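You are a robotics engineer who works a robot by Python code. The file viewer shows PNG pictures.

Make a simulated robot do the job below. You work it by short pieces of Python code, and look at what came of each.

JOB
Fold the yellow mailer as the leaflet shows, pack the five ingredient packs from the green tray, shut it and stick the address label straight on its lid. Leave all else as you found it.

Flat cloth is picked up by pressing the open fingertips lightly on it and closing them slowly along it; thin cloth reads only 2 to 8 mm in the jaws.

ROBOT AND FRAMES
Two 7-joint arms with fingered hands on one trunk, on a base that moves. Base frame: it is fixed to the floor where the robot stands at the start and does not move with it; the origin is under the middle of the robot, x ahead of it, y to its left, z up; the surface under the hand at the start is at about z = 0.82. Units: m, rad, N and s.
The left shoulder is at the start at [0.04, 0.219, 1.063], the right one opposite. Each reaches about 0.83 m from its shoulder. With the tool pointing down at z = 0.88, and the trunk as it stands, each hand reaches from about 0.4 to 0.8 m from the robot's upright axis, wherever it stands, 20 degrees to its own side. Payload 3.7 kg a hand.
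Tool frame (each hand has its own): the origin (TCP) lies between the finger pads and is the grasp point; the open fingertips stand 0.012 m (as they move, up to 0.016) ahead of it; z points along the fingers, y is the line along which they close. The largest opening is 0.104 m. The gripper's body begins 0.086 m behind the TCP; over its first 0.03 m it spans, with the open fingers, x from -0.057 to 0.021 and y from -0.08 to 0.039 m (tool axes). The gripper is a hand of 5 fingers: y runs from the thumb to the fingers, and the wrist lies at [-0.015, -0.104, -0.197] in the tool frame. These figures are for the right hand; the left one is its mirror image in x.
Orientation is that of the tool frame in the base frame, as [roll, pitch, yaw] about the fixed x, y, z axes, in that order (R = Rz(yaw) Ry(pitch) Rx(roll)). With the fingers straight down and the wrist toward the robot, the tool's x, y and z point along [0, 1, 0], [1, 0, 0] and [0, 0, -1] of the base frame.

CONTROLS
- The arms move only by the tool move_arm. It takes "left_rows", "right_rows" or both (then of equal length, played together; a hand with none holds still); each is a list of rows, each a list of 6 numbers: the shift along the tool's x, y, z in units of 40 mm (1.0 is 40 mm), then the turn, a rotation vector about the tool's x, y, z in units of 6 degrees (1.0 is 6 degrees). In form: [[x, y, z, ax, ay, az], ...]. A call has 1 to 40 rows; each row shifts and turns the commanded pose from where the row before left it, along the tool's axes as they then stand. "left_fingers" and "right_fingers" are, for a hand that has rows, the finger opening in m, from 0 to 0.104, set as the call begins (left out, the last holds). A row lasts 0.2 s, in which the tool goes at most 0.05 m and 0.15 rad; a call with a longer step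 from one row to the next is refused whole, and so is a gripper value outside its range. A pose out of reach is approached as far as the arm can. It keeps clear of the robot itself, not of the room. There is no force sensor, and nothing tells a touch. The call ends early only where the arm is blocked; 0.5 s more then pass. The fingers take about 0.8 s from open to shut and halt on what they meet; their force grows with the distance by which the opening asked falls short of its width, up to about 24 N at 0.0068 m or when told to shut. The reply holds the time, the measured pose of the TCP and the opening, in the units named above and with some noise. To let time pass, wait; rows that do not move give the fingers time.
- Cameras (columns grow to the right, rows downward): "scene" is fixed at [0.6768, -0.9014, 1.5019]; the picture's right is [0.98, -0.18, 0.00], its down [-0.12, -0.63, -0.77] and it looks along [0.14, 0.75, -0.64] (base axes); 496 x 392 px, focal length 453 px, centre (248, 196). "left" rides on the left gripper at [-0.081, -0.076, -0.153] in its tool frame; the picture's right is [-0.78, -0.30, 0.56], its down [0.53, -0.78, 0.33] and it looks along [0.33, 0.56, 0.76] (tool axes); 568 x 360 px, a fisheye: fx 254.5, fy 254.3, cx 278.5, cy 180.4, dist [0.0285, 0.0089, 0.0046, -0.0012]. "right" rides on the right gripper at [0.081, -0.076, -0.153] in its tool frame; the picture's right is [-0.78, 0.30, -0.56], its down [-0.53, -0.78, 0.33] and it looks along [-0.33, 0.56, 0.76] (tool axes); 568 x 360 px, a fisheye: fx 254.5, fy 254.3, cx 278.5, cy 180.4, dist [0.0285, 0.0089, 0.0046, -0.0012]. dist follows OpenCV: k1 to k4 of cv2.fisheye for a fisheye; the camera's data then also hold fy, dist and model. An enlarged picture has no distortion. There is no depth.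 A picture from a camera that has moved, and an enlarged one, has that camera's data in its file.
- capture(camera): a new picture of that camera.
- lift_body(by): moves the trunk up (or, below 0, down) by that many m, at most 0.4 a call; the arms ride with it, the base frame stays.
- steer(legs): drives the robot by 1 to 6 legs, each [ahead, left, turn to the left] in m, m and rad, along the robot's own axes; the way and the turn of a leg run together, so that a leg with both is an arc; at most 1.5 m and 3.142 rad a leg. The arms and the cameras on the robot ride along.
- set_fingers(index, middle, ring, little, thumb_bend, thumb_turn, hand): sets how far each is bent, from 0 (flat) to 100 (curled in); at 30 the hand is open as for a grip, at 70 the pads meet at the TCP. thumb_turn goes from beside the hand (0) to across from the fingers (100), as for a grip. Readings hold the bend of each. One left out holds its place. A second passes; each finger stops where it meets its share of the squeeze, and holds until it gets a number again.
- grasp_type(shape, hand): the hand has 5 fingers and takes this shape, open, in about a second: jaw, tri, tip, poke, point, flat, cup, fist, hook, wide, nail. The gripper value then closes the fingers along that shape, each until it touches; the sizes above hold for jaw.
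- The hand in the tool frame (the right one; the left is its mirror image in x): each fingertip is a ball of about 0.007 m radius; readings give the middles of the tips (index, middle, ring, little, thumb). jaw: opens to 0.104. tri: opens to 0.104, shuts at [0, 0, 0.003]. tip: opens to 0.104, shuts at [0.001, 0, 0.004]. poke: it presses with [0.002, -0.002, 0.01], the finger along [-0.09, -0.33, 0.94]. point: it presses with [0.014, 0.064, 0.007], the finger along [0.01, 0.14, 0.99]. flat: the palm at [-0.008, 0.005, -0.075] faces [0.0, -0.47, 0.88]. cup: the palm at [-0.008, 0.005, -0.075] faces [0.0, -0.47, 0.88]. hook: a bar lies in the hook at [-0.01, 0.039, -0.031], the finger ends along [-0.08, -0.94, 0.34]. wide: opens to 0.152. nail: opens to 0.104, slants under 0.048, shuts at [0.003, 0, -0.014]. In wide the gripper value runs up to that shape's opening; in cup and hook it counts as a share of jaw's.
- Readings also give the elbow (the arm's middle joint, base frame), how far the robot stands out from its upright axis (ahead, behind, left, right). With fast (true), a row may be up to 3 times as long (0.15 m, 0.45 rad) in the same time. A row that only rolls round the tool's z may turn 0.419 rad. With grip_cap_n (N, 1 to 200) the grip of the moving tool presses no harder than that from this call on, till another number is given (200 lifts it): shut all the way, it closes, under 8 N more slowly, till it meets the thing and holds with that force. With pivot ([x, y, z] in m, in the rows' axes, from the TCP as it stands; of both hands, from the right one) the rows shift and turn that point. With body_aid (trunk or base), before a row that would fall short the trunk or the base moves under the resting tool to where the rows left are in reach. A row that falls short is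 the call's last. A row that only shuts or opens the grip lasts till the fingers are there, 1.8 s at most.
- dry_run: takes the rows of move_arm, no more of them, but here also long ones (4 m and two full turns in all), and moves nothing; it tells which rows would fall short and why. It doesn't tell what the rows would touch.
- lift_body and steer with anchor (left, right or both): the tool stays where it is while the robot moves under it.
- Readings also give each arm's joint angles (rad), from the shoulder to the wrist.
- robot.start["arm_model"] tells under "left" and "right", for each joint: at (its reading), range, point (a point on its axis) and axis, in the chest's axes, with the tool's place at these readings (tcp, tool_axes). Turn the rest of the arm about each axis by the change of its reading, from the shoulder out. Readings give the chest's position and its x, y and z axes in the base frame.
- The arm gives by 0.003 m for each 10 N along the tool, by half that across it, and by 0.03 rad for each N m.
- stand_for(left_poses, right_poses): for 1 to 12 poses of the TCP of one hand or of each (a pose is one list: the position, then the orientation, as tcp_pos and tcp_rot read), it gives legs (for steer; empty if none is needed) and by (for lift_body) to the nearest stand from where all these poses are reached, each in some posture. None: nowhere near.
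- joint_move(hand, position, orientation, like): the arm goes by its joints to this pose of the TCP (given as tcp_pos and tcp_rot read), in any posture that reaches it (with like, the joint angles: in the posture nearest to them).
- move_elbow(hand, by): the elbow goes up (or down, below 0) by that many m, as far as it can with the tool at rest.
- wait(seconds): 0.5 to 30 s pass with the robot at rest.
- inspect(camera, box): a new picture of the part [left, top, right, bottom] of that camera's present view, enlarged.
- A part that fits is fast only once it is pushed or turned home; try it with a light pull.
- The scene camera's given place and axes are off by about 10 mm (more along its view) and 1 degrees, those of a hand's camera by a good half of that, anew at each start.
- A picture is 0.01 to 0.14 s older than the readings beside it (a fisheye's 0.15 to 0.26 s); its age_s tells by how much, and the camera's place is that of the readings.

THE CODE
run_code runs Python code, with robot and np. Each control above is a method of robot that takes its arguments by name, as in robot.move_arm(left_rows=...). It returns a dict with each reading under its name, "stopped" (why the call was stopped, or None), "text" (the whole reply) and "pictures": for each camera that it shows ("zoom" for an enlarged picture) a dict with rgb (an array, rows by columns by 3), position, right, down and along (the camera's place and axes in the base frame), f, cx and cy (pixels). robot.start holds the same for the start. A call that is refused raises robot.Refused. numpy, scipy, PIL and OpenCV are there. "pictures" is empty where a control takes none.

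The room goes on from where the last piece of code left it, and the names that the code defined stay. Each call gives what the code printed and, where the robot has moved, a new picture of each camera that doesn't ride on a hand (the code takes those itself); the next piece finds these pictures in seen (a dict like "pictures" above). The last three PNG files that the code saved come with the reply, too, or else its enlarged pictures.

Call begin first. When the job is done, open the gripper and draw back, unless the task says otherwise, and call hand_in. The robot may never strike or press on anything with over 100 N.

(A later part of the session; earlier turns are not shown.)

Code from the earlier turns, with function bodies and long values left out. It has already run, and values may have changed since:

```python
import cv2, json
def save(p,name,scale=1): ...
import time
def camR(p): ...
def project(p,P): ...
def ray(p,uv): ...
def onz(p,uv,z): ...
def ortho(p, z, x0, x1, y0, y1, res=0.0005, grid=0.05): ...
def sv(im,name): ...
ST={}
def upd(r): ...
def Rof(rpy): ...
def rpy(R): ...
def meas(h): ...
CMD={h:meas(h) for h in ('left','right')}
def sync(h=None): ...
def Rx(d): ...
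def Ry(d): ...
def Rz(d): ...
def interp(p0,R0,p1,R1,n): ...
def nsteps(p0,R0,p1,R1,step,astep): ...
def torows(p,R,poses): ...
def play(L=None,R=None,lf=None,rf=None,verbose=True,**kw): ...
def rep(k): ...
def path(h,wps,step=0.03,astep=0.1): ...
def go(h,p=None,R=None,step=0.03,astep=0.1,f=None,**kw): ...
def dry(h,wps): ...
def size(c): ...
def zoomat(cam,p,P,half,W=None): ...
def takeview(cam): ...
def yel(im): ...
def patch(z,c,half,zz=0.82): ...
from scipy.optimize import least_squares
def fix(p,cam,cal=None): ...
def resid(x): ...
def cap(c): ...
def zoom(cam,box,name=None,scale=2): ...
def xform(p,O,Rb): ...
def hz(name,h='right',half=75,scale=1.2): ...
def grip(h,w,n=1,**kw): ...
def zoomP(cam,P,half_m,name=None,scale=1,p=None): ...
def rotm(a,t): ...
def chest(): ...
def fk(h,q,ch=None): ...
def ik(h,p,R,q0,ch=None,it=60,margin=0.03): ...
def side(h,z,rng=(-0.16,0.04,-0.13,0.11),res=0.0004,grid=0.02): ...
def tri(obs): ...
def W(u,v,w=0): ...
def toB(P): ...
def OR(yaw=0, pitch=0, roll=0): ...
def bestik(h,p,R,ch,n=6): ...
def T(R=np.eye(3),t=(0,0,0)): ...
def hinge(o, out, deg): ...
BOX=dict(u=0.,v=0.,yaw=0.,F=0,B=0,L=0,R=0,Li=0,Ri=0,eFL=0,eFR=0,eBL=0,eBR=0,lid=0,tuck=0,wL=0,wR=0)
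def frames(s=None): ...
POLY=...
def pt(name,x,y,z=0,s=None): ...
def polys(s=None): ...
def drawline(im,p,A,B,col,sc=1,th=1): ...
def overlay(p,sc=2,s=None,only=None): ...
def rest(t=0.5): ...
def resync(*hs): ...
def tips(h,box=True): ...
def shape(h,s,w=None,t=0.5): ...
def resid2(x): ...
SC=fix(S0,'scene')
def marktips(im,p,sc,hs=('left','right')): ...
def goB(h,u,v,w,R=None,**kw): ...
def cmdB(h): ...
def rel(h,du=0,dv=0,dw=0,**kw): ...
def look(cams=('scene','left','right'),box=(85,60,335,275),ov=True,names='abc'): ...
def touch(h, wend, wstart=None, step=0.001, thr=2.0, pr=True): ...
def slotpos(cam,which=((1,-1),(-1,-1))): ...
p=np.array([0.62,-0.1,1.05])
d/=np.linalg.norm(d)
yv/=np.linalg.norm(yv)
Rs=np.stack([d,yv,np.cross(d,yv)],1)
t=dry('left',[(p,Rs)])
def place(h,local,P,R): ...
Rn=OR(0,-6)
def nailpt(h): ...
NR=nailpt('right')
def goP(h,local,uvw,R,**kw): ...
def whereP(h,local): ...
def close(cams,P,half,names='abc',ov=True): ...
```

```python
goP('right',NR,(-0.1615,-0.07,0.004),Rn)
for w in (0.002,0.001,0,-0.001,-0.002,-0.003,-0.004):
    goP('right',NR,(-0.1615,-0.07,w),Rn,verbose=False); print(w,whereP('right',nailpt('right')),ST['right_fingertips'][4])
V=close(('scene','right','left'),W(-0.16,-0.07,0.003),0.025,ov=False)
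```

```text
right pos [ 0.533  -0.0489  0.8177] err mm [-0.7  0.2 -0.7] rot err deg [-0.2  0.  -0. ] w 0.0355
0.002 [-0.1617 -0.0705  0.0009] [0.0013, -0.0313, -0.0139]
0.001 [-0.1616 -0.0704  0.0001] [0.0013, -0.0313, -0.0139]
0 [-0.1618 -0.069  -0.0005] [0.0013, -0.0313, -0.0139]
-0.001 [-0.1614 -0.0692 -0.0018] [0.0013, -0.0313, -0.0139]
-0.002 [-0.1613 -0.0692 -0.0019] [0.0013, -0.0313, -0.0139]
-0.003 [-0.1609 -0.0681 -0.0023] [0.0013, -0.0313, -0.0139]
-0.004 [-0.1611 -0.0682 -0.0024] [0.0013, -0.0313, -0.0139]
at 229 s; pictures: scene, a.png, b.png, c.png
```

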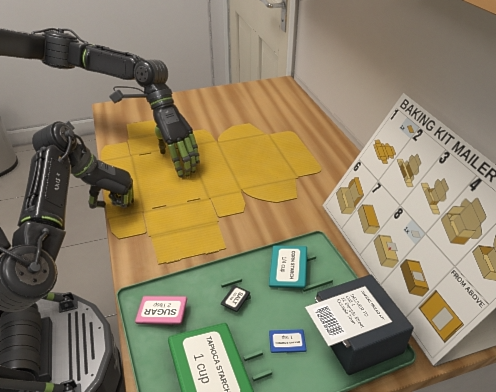

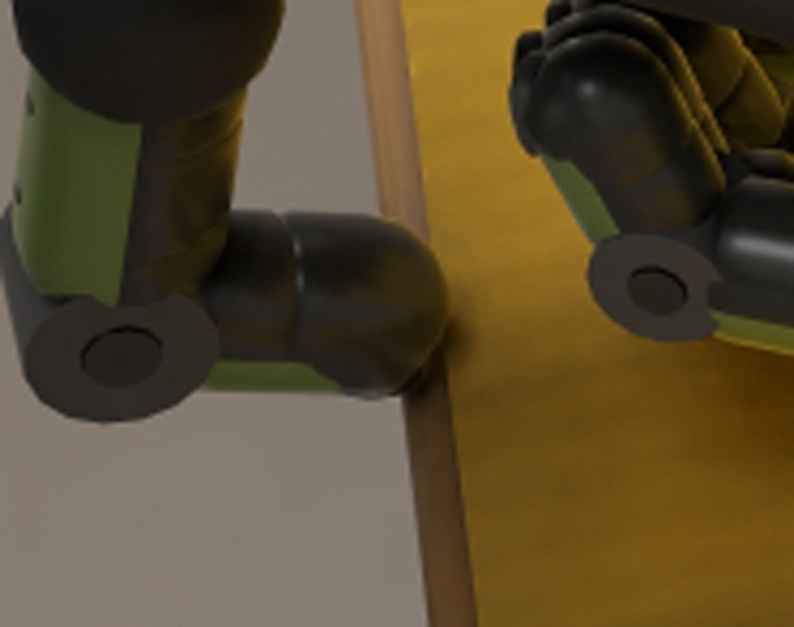

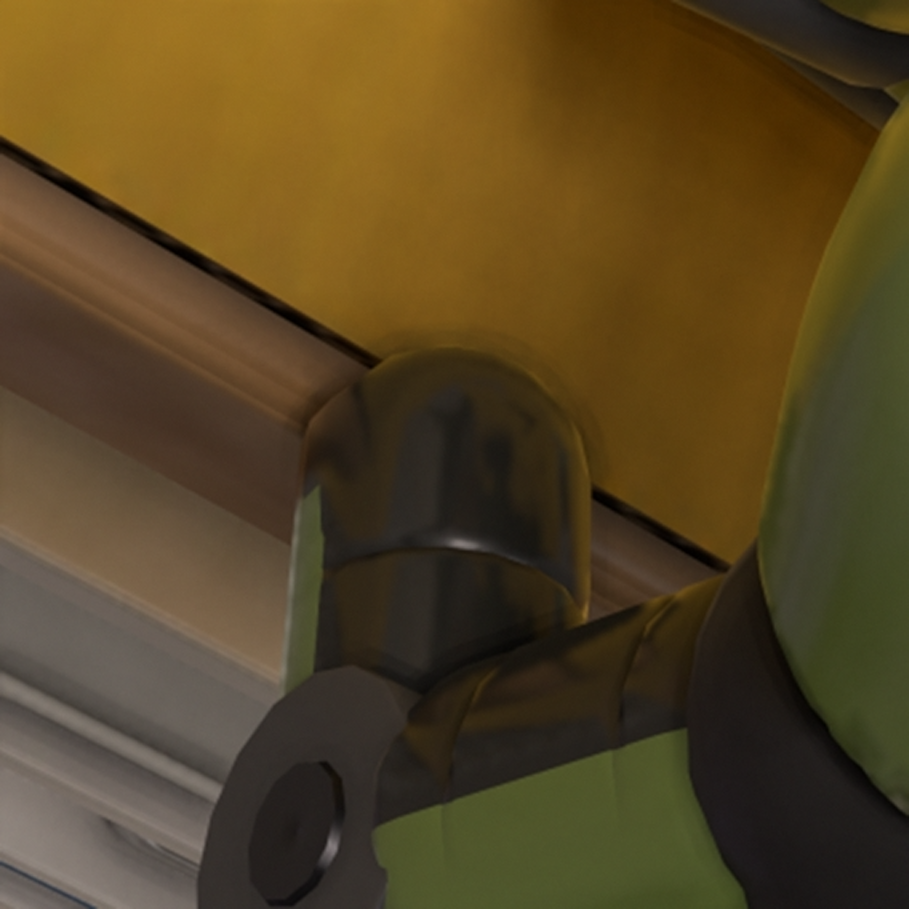

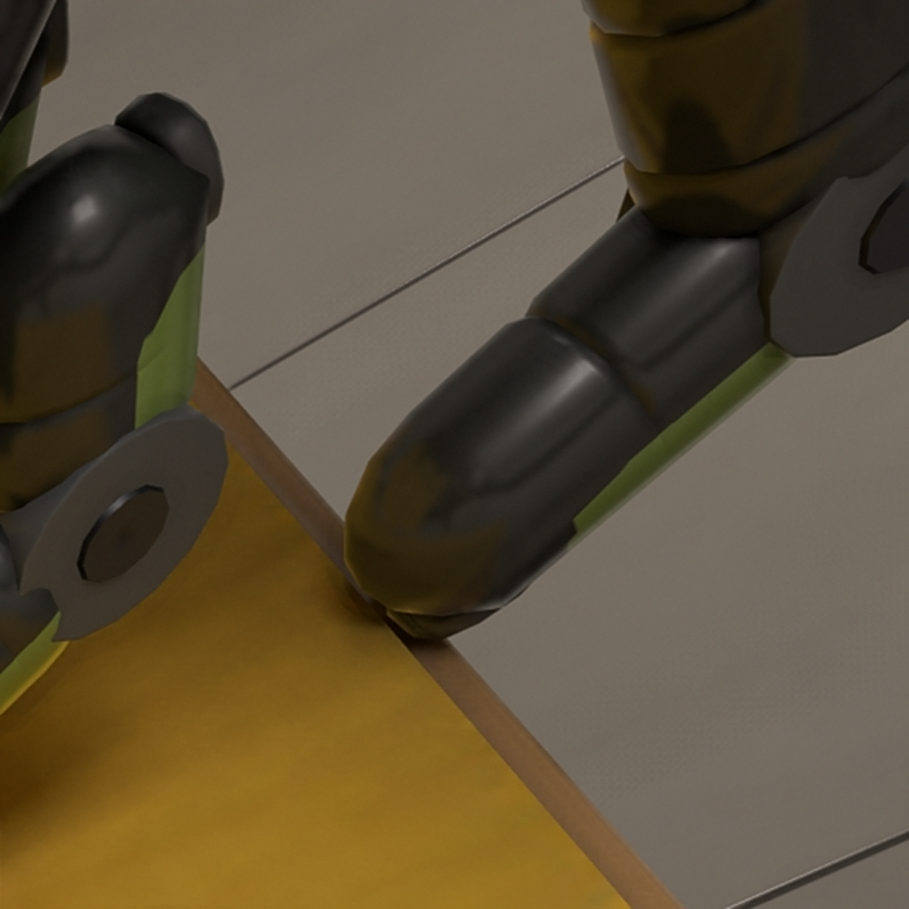

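```python
for u in (-0.160,-0.1585,-0.157,-0.1555,-0.154):
    goP('right',NR,(u,-0.07,-0.004),Rn,verbose=False); print(u,whereP('right',nailpt('right')),ST['right_fingertips'][4])
z=zoomP('left',W(-0.16,-0.07,0.003),0.025,'a.png',1.5)
for w in (-0.001,0.003,0.008):
    goP('right',NR,(-0.154,-0.07,w),Rn,verbose=False); print(w,whereP('right',nailpt('right')),ST['right_fingertips'][4])
rest()
V=close(('scene','right'),W(-0.16,-0.07,0.003),0.05,names='bc',ov=True)
```

```text
-0.16 [-0.1614 -0.07   -0.0026] [0.0007, -0.031, -0.0142]
-0.1585 [-0.1585 -0.0697 -0.0038] [0.0007, -0.031, -0.0142]
-0.157 [-0.1579 -0.0696 -0.0038] [0.0007, -0.031, -0.0142]
-0.1555 [-0.1584 -0.0688 -0.0021] [0.0011, -0.0319, -0.0148]
-0.154 [-0.1544 -0.0697 -0.0025] [0.0011, -0.0319, -0.0148]
-0.001 [-0.1559 -0.0705 -0.0022] [0.0011, -0.0319, -0.0148]
0.003 [-0.1531 -0.0702  0.0002] [0.0009, -0.0307, -0.0137]
0.008 [-0.1537 -0.0701  0.0078] [0.0009, -0.0307, -0.0137]
at 237 s; pictures: scene, a.png, b.png, c.png
```

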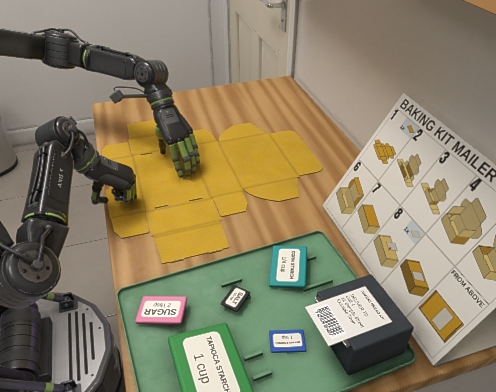

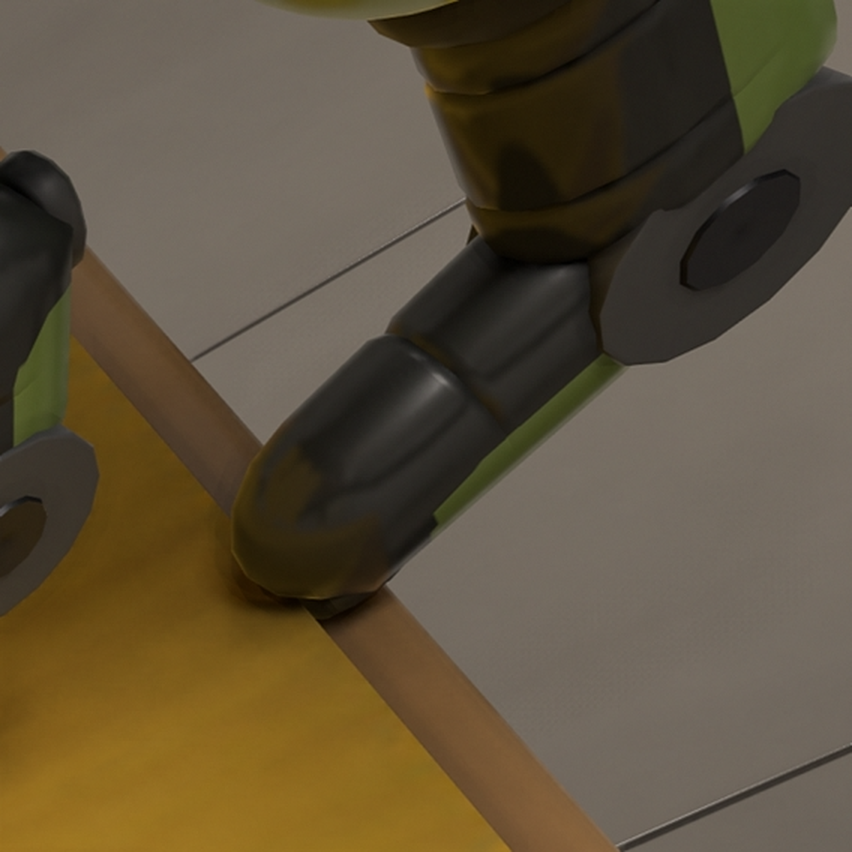

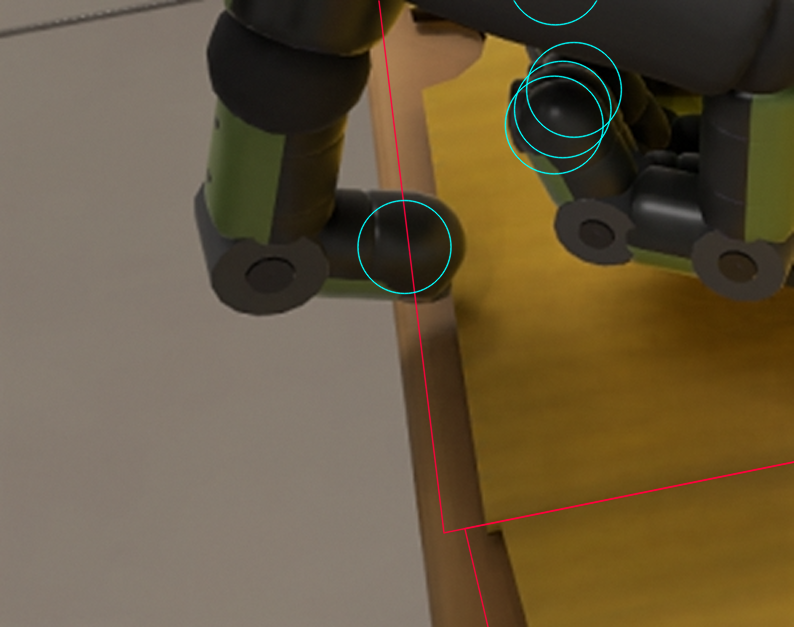

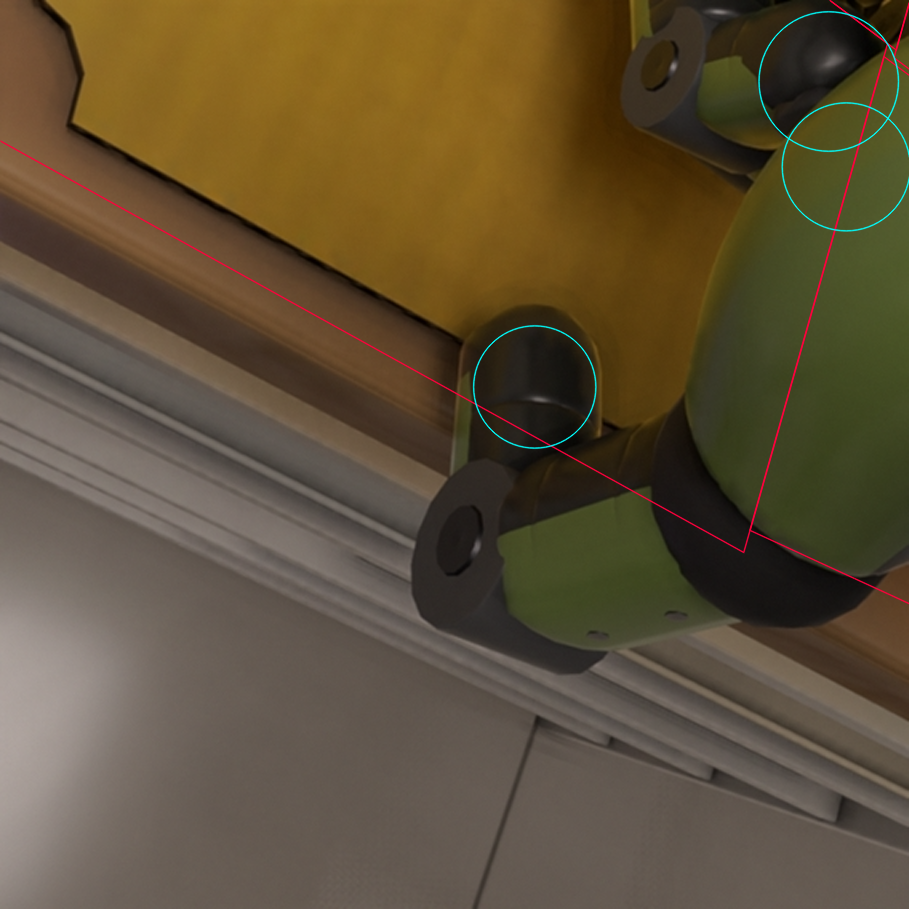

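```python
from scipy.ndimage import distance_transform_edt, map_coordinates
from matplotlib.path import Path as _P
```

```text
Traceback (most recent call last):
  File "code30", line 3, in <module>
    from matplotlib.path import Path as _P
ModuleNotFoundError: No module named 'matplotlib'
at 237 s; pictures: none, as the robot has not moved
```

```python
from scipy.ndimage import distance_transform_edt, map_coordinates
def ymask(im):
    f=cv2.GaussianBlur(im,(3,3),0.7).astype(np.float32)+1; r,g,b=f[...,0],f[...,1],f[...,2]
    return ((g-b)/(r+g+b)*3>0.55)&(r>g*1.08)&(g>r*0.66)&(r>45)
# free (cut) edges of each panel: indices i of edges (i,i+1)
FREE={'F':[1],'tuck':[0,1,2,3,4,5,6],'wL':[0,1,2,3,4,5],'wR':[0,1,2,3,4,5],'L':[0,2],'R':[0,2],'Li':[0,1,2],'Ri':[0,1,2]}
for k in('eFL','eFR','eBL','eBR'): FREE[k]=[0,1,2,3,4]
def edgepts(step=0.006,extra=None):
    out=[]
    E=dict(FREE)
    if extra:
        for k,v in extra.items(): E[k]=E.get(k,[])+v
    for k,es in E.items():
        P=np.array(POLY[k],float)
        for i in es:
            a,b=P[i],P[(i+1)%len(P)]; n=max(1,int(np.linalg.norm(b-a)/step))
            out+=[(k,*(a+(b-a)*(j+0.5)/n)) for j in range(n)]
    for a in(1,-1):
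        for b in(1,-1):
            for x in np.linspace(.027,.054,6): out+=[('base',a*x,b*.112),('base',a*x,b*.117)]
            out+=[('base',a*.025,b*.1145),('base',a*.056,b*.1145)]*2
    return out
def worldpts(E,s):
    Fm=frames(s); return np.array([Fm[k][:3,0]*x+Fm[k][:3,1]*y+Fm[k][:3,3] for k,x,y in E])
def visible(p,X,s):
    Fm=frames(s); vis=np.ones(len(X),bool); c=p['position']
    for k,P in POLY.items():
        M=np.linalg.inv(Fm[k]); a=(M@np.r_[c,1])[:3]; b=X@M[:3,:3].T+M[:3,3]
        den=a[2]-b[:,2]; t=a[2]/np.where(np.abs(den)<1e-9,1e-9,den); q=a+(b-a)*t[:,None]
        cnt=np.array(P,np.float32)
        for i in np.where((t>0)&((1-t)*np.linalg.norm(b-a,axis=1)>0.004))[0]:
            if cv2.pointPolygonTest(cnt,(float(q[i,0]),float(q[i,1])),True)>0.0005: vis[i]=False
    return vis
def edgemap(p):
    m=ymask(p['rgb']); m=cv2.morphologyEx(m.astype(np.uint8),cv2.MORPH_OPEN,np.ones((2,2),np.uint8)).astype(bool)
    return np.where(m,distance_transform_edt(m)-0.5,-(distance_transform_edt(~m)-0.5))
def fitbox(pics,params,only=None,extra=None,apply=True,scales=(0.008,0.003,0.001)):
    s=dict(BOX); E=[e for e in edgepts(extra=extra) if only is None or e[0] in only]; D=[edgemap(p) for p in pics]
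    sc=np.array([0.001 if k in'uv' else 1. for k in params])
    for fs in scales:
        X=worldpts(E,s); sel=[]
        for p in pics:
            uv=project(p,X); h,w=p['rgb'].shape[:2]
            sel.append(visible(p,X,s)&(uv[:,0]>4)&(uv[:,0]<w-4)&(uv[:,1]>4)&(uv[:,1]<h-4))
        def f(x):
            t=dict(s); t.update(zip(params,x*sc)); X=worldpts(E,t); o=[]
            for p,d,v in zip(pics,D,sel):
                uv=project(p,X[v])-0.5
                o.append(map_coordinates(d,[uv[:,1],uv[:,0]],order=1,mode='nearest')*np.linalg.norm(X[v]-p['position'],axis=1)/p['f'])
            return np.concatenate(o)/fs
        x0=np.array([s[k] for k in params])/sc
        r=least_squares(lambda d:f(x0+(d-100)),np.full(len(params),100.),loss='cauchy',diff_step=2e-3,max_nfev=40)
        s.update(zip(params,(x0+r.x-100)*sc))
    e=np.abs(r.fun*fs); print({k:round(float(s[k]),4 if k in 'uv' else 1) for k in params},'inliers<1.5mm %.2f of %d'%((e<0.0015).mean(),len(e)))
    if apply: BOX.update(s)
    return s
z=zoom('scene',[95,100,330,275]); t0=time.time(); fitbox([z],['u','v','yaw']); print(time.time()-t0)
sv(overlay(z),'a.png'); sv((ymask(z['rgb'])*255).astype(np.uint8),'b.png'); rep('left'); print(ST['left_fingertips'])
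```

```text
{'u': 0.0042, 'v': -0.0032, 'yaw': 0.7} inliers<1.5mm 0.59 of 506
0.40229201316833496
left pos [0.6748 0.0766 0.8353] err mm [-1.  -2.1  1.5] rot err deg [-0.1  0.1 -0.2] w 0.0967
[[-0.007, 0.0571, 0.003], [0.0111, 0.0584, 0.0043], [0.0263, 0.0599, 0.0], [0.043, 0.0573, -0.019], [0.0002, -0.059, 0.0011]]
at 239 s; pictures: a.png, b.png
```

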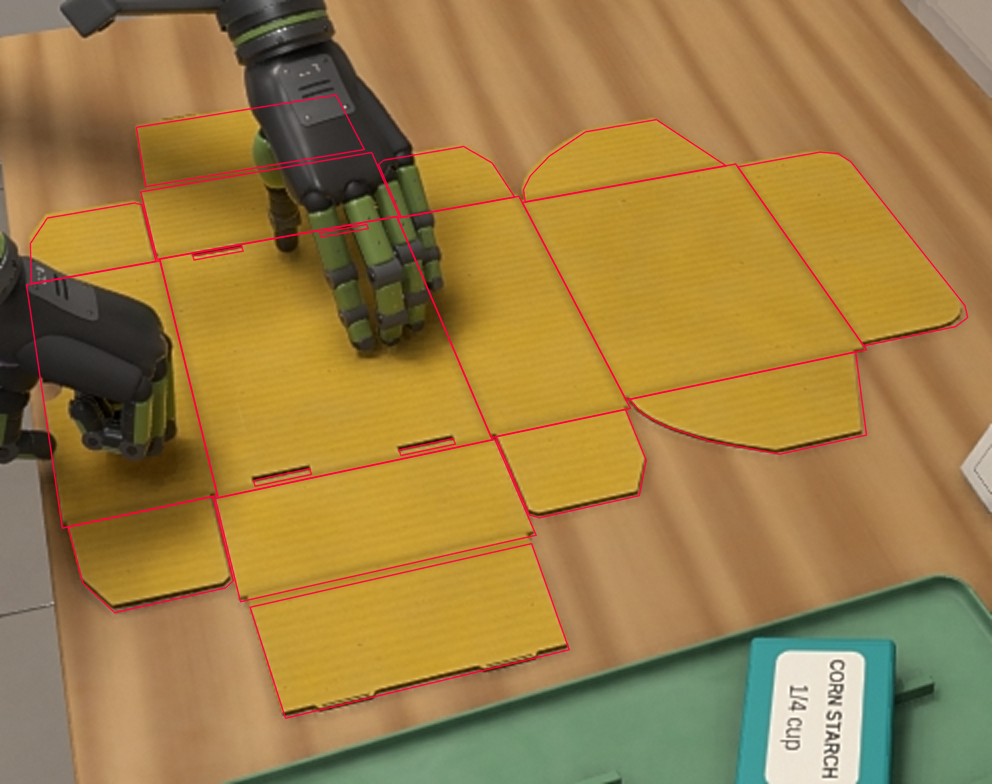

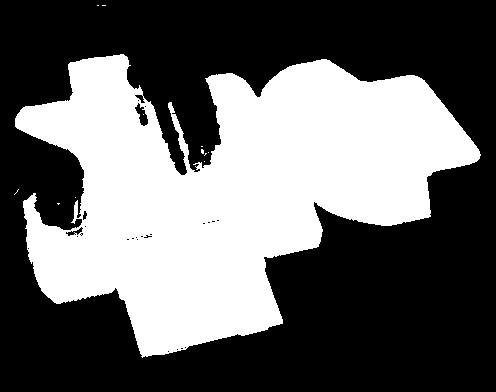

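```python
def ymask(im):
    f=im.astype(np.float32)+1; fb=cv2.GaussianBlur(f,(3,3),0.7); r,g,b=fb[...,0],fb[...,1],fb[...,2]
    loc=cv2.morphologyEx(f[...,0],cv2.MORPH_CLOSE,np.ones((7,7),np.uint8))
    return ((g-b)/(r+g+b)*3>0.56)&(r>g*1.04)&(g>r*0.64)&(r>40)&(f[...,0]>0.72*loc)
fitbox([z],['u','v','yaw'])
for i in range(4):
    rel('left',0,0,-0.001); print(ST['left_fingertips'][0],ST['left_fingertips'][4])
Rn=OR(0,-10)
e=toB(pt('F',0.082,0.06)); print(e)
goP('right',NR,(e[0]-0.005,e[1],0.006),Rn)
goP('right',NR,(e[0]-0.005,e[1],-0.002),Rn,step=0.003); goP('right',NR,(e[0]-0.005,e[1],-0.0055),Rn,step=0.002)
for du in (-0.002,0,0.002,0.004):
    goP('right',NR,(e[0]+du,e[1],-0.0055),Rn,verbose=False); print(du,whereP('right',nailpt('right'))-e,ST['right_fingertips'][4])
V=close(('scene','left'),W(*e),0.03,names='ab',ov=True)
```

```text
{'u': 0.0045, 'v': -0.002, 'yaw': 0.7} inliers<1.5mm 0.78 of 506
left pos [0.6749 0.0767 0.8353] err mm [-0.9 -2.   2.5] rot err deg [-0.1 -0.  -0.2] w 0.0967
[-0.007, 0.0571, 0.003] [0.0002, -0.059, 0.0011]
left pos [0.6751 0.0766 0.835 ] err mm [-0.7 -2.1  3.2] rot err deg [-0.3 -0.  -0.2] w 0.0967
[-0.007, 0.0571, 0.003] [0.0002, -0.059, 0.0011]
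left pos [0.6756 0.0772 0.8346] err mm [-0.2 -1.5  3.8] rot err deg [-0.5 -0.3 -0.2] w 0.0964
[-0.007, 0.0571, 0.003] [0.0002, -0.059, 0.0011]
left pos [0.6752 0.0776 0.8343] err mm [-0.6 -1.1  4.5] rot err deg [-0.6 -0.3 -0.2] w 0.0966
[-0.007, 0.0571, 0.003] [0.0002, -0.059, 0.0011]
[-0.1533 -0.0638 -0.    ]
right pos [ 0.5363 -0.0423  0.8181] err mm [ 0.7  0.4 -0.5] rot err deg [ 0.2 -0.1  0. ] w 0.0357
right pos [ 0.5362 -0.0428  0.8104] err mm [ 0.6 -0.1 -0.2] rot err deg [ 0.2 -0.1  0. ] w 0.0357
right pos [ 0.5372 -0.0428  0.8095] err mm [ 1.6 -0.1  2.4] rot err deg [ 0.3 -0.1  0.1] w 0.0355
-0.002 [-0.0013 -0.0009 -0.0037] [-0.0002, -0.0309, -0.0136]
0 [-0.0023 -0.0003 -0.0043] [-0.0005, -0.0325, -0.0135]
0.002 [-0.0008  0.0007 -0.0027] [-0.0005, -0.0325, -0.0135]
0.004 [-0.0008  0.0002 -0.002 ] [-0.0005, -0.0325, -0.0135]
at 249 s; pictures: scene, a.png, b.png
```

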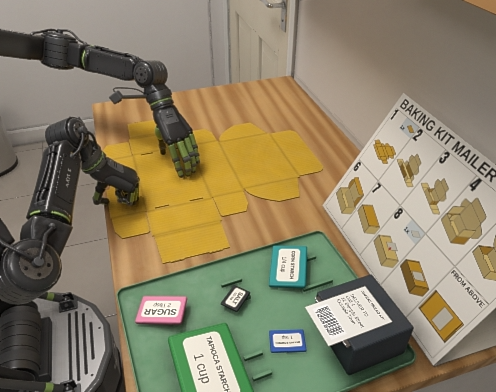

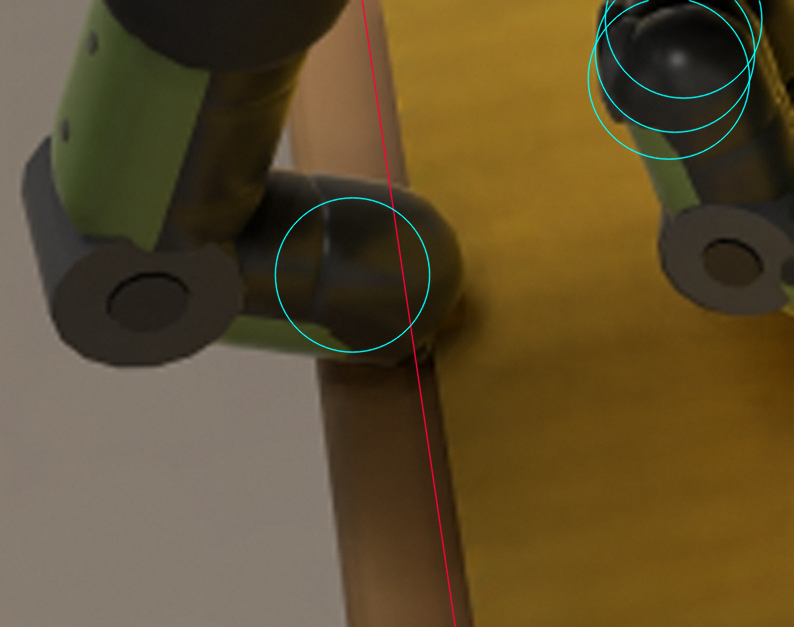

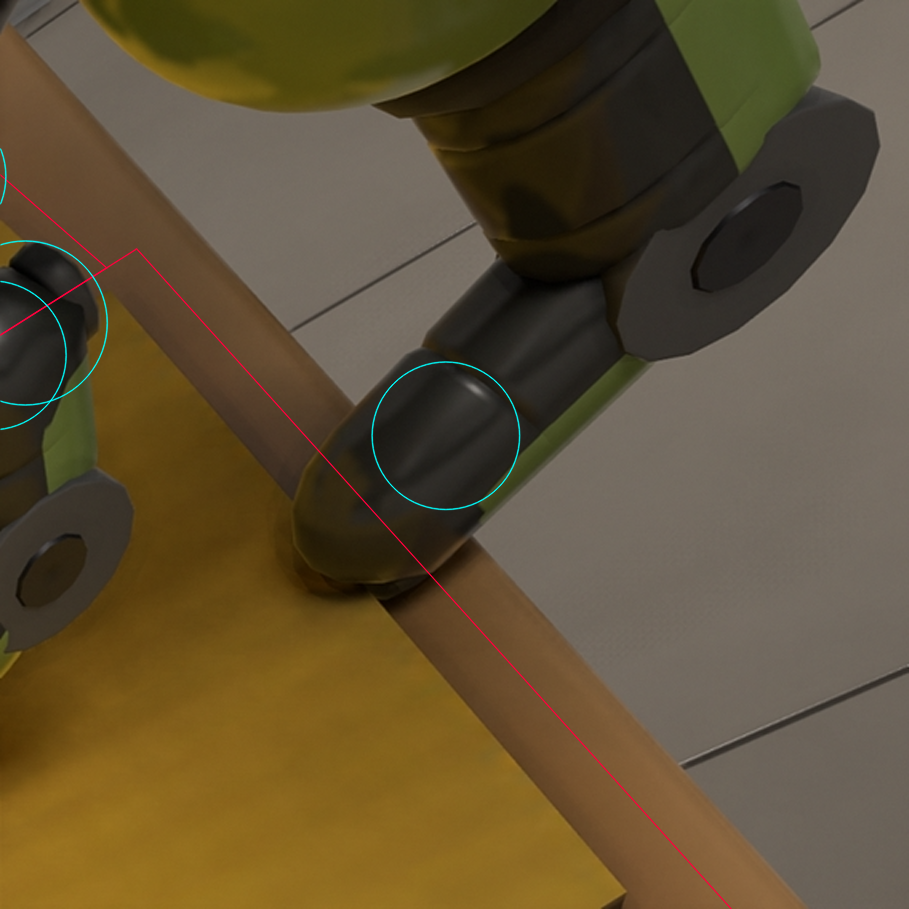

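```python
for du,w in ((0.0045,-0.002),(0.005,0.002),(0.005,0.006),(0.0055,0.012)):
    goP('right',NR,(e[0]+du,e[1],w),Rn,verbose=False); print(du,w,whereP('right',nailpt('right'))-e,ST['right_fingertips'][4])
V=close(('scene','left'),W(*e),0.05,names='ab',ov=True)
```

```text
0.0045 -0.002 [ 0.      0.0025 -0.0016] [0.0019, -0.0319, -0.0138]
0.005 0.002 [ 0.0028  0.0014 -0.0009] [0.0014, -0.0313, -0.0127]
0.005 0.006 [0.0043 0.0022 0.0034] [0.0014, -0.0313, -0.0127]
0.0055 0.012 [ 0.0065 -0.0005  0.0121] [0.0, -0.0309, -0.0145]
at 255 s; pictures: scene, a.png, b.png
```

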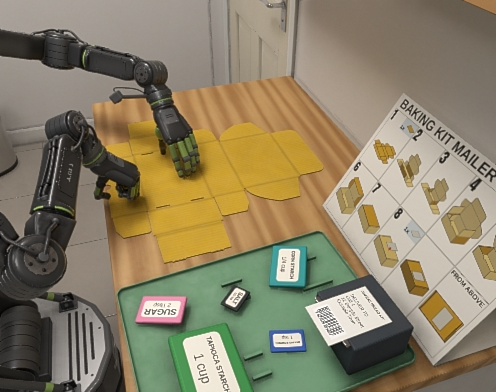

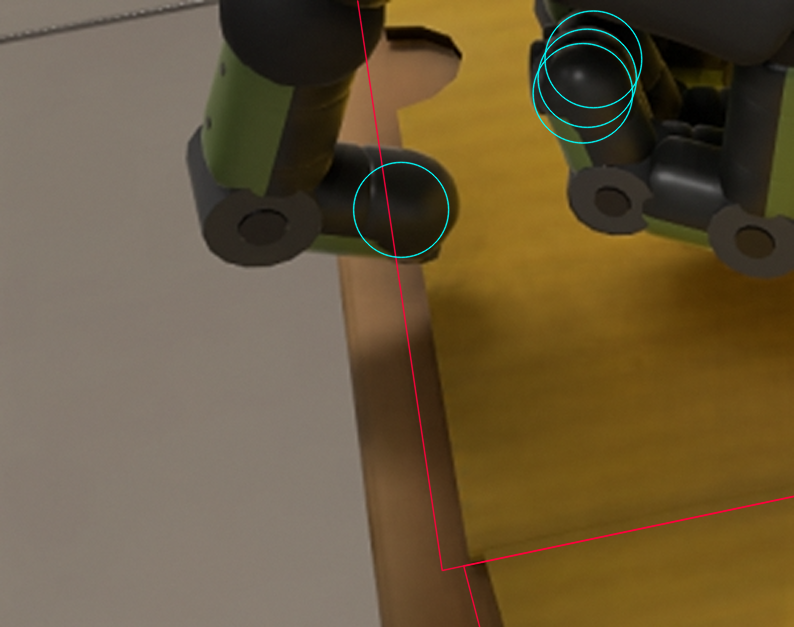

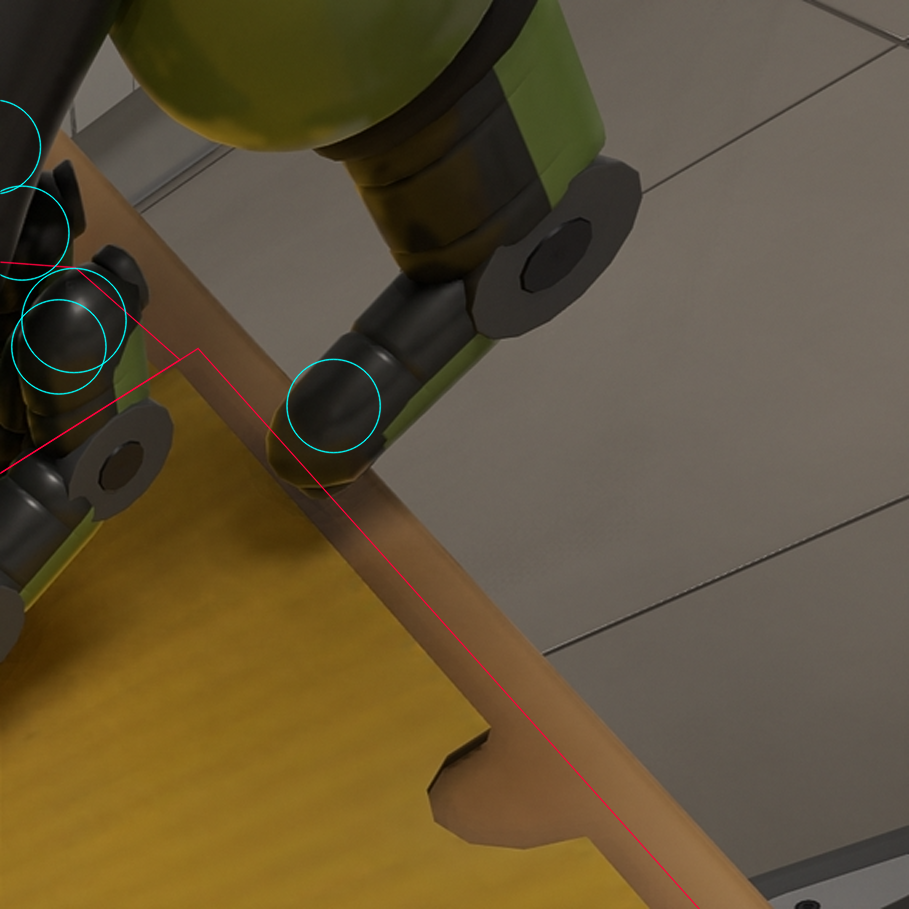

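```python
def both(Lw=None,Rw=None,step=0.03,astep=0.1,**kw):
    # waypoint lists of equal length, played in step
    W_={'left':Lw,'right':Rw}; W_={k:v for k,v in W_.items() if v is not None}
    cur={k:CMD[k] for k in W_}; out={k:[] for k in W_}
    for i in range(max(len(v) for v in W_.values())):
        tg={}
        for k,v in W_.items():
            q,S=v[min(i,len(v)-1)]; tg[k]=(np.array(q,float) if q is not None else cur[k][0],S if S is not None else cur[k][1])
        n=max(nsteps(*cur[k],*tg[k],step,astep) for k in W_)
        for k in W_: out[k]+=interp(*cur[k],*tg[k],n); cur[k]=tg[k]
    return play(L=out.get('left'),R=out.get('right'),**kw)
def up(h,d): return (CMD[h][0]+[0,0,d],CMD[h][1])
both([up('left',0.08)],[up('right',0.08)])
both([(W(0.05,0.245,0.1),OR(-20))],[(W(0.05,-0.245,0.1),OR(20))])
shape('left','poke',t=0); shape('right','poke',t=2.0); resync()
PK={h:np.array(ST[h+'_fingertips'][0]) for h in CMD}; print(PK,ST['left_fingertips'],ST['right_fingertips'])
z=zoom('scene',[95,100,330,275]); fitbox([z],['u','v','yaw'])
def bp(u,v,w=0):
    # point in the mailer's own base frame -> table frame coords
    return toB((frames()['base']@[u,v,w,1])[:3])
def PL(h,local,uvw,R): return place(h,local,W(*uvw),R)
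both([PL('left',PK['left'],bp(0.092,0.245,0.02),OR(-20))],[PL('right',PK['right'],bp(0.092,-0.245,0.02),OR(20))])
both([PL('left',PK['left'],bp(0.092,0.245,0.005),OR(-20))],[PL('right',PK['right'],bp(0.092,-0.245,0.005),OR(20))],step=0.005)
print(tips('left')[0],tips('right')[0])
V=look()
```

```text
left pos [0.6762 0.0775 0.9102] err mm [ 0.4 -1.2  0.4] rot err deg [ 0.2  0.1 -0.1] w 0.097
right pos [ 0.5477 -0.0402  0.9051] err mm [1.7 1.3 0.5] rot err deg [ 0.2 -0.  -0.1] w 0.0357
left pos [0.686  0.2845 0.9241] err mm [ 3.1 -1.3  1.3] rot err deg [ 0.1  0.1 -0.1] w 0.097
right pos [ 0.7363 -0.1995  0.9201] err mm [-1.   1.7 -2.7] rot err deg [ 0.2  0.1 -0.2] w 0.0357
{'left': array([-0.0014,  0.0011,  0.003 ]), 'right': array([0.002 , 0.0006, 0.0025])} [[-0.0014, 0.0011, 0.003], [0.0089, -0.0024, -0.0462], [0.0244, -0.0064, -0.0546], [0.0373, -0.0081, -0.0627], [-0.006, -0.0031, -0.0414]] [[0.002, 0.0006, 0.0025], [-0.0092, -0.0034, -0.0471], [-0.0247, -0.0076, -0.0543], [-0.0393, -0.0082, -0.0621], [0.0058, -0.0041, -0.0399]]
{'u': 0.008, 'v': -0.0017, 'yaw': 1.0} inliers<1.5mm 0.67 of 506
left pos [0.7268 0.293  0.8459] err mm [-0.9  0.7  0.1] rot err deg [ 0.1  0.3 -0.2] w 0.0
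right pos [ 0.7921 -0.1994  0.8453] err mm [ 0.7 -2.1  0. ] rot err deg [ 0.1 -0.1  0.2] w 0.0
left pos [0.7283 0.2924 0.8311] err mm [0.6 0.1 0.3] rot err deg [ 0.2  0.1 -0.1] w 0.0
right pos [ 0.7921 -0.1987  0.8318] err mm [ 0.7 -1.4  1.5] rot err deg [ 0.1 -0.1  0.2] w 0.0
[0.0961 0.2444 0.0054] [ 0.1046 -0.2466  0.0065]
at 270 s; pictures: scene, a.png, b.png, c.png
```

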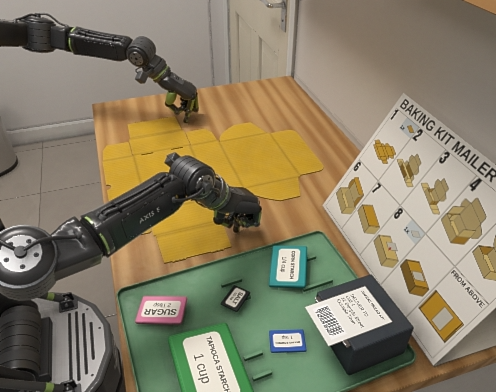

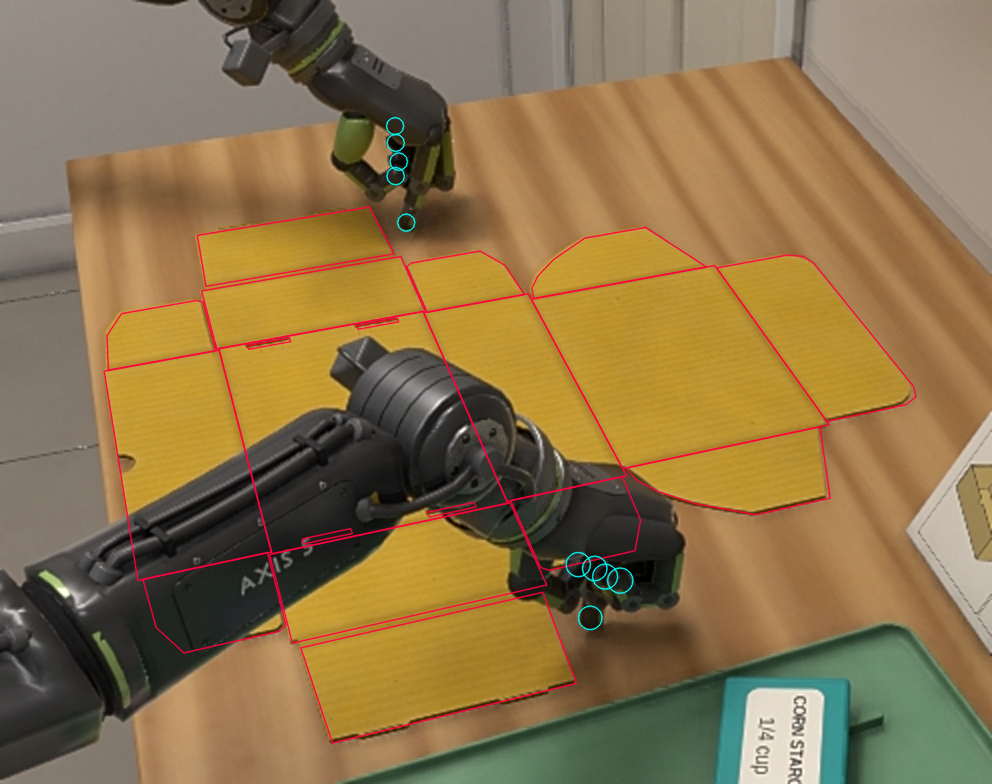

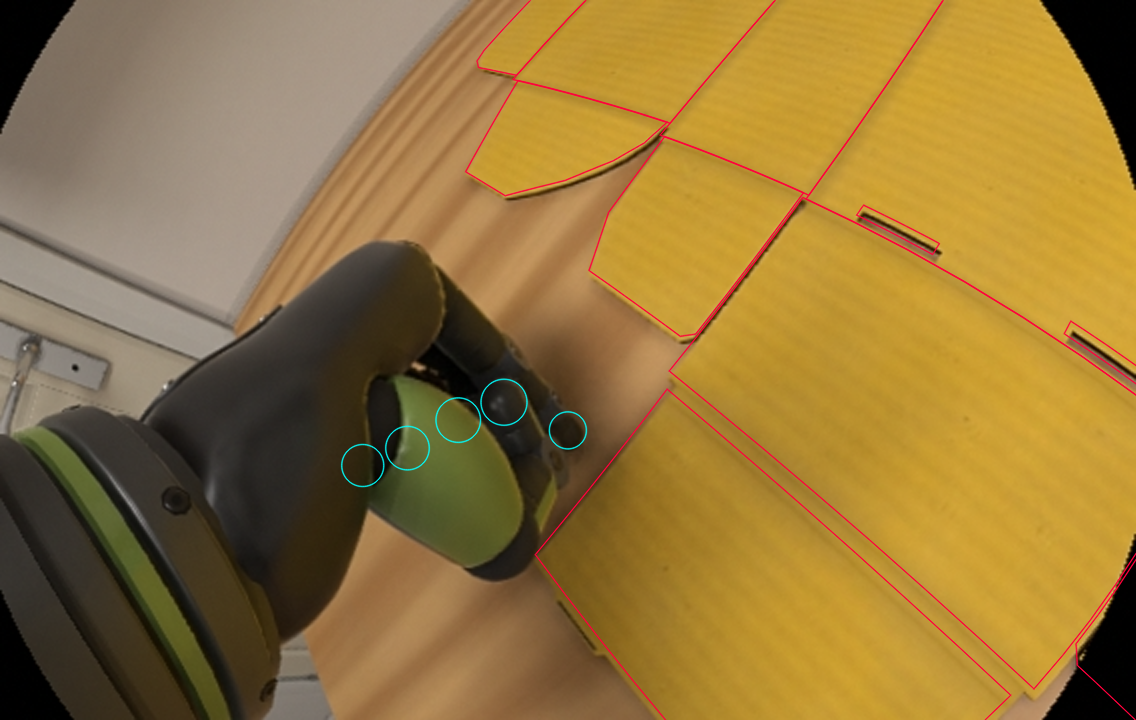

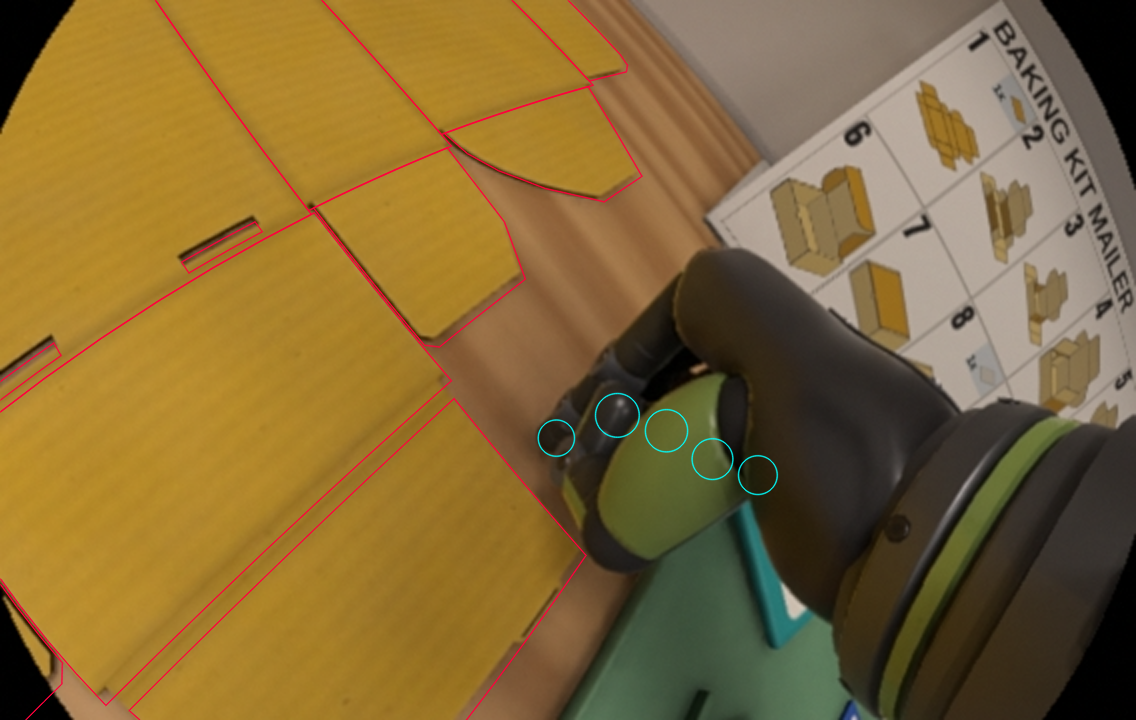

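```python
both([PL('left',PK['left'],(0.0225,0.245,0.0045),OR(-20))],[PL('right',PK['right'],(0.0225,-0.245,0.005),OR(20))],step=0.005)
print(tips('left')[0],tips('right')[0])
BOX.update(u=-0.055,v=0,yaw=0)
V=look(ov=False); fitbox([V['left'],V['right']],['u','v','yaw']); sv(overlay(V['scene']),'a.png'); sv(overlay(V['left']),'b.png'); sv(overlay(V['right']),'c.png')
```

```text
left pos [0.6548 0.2827 0.83  ] err mm [ 0.  -1.7 -0.3] rot err deg [ 0.2  0.1 -0.1] w 0.0
right pos [ 0.7113 -0.2089  0.8329] err mm [ 1.  -2.6  2.6] rot err deg [ 0.2 -0.2  0.2] w 0.0
[0.0184 0.2432 0.0046] [ 0.0234 -0.2475  0.0062]
{'u': -0.0507, 'v': -0.0007, 'yaw': 1.0} inliers<1.5mm 0.85 of 379
at 274 s; pictures: scene, a.png, b.png, c.png
```

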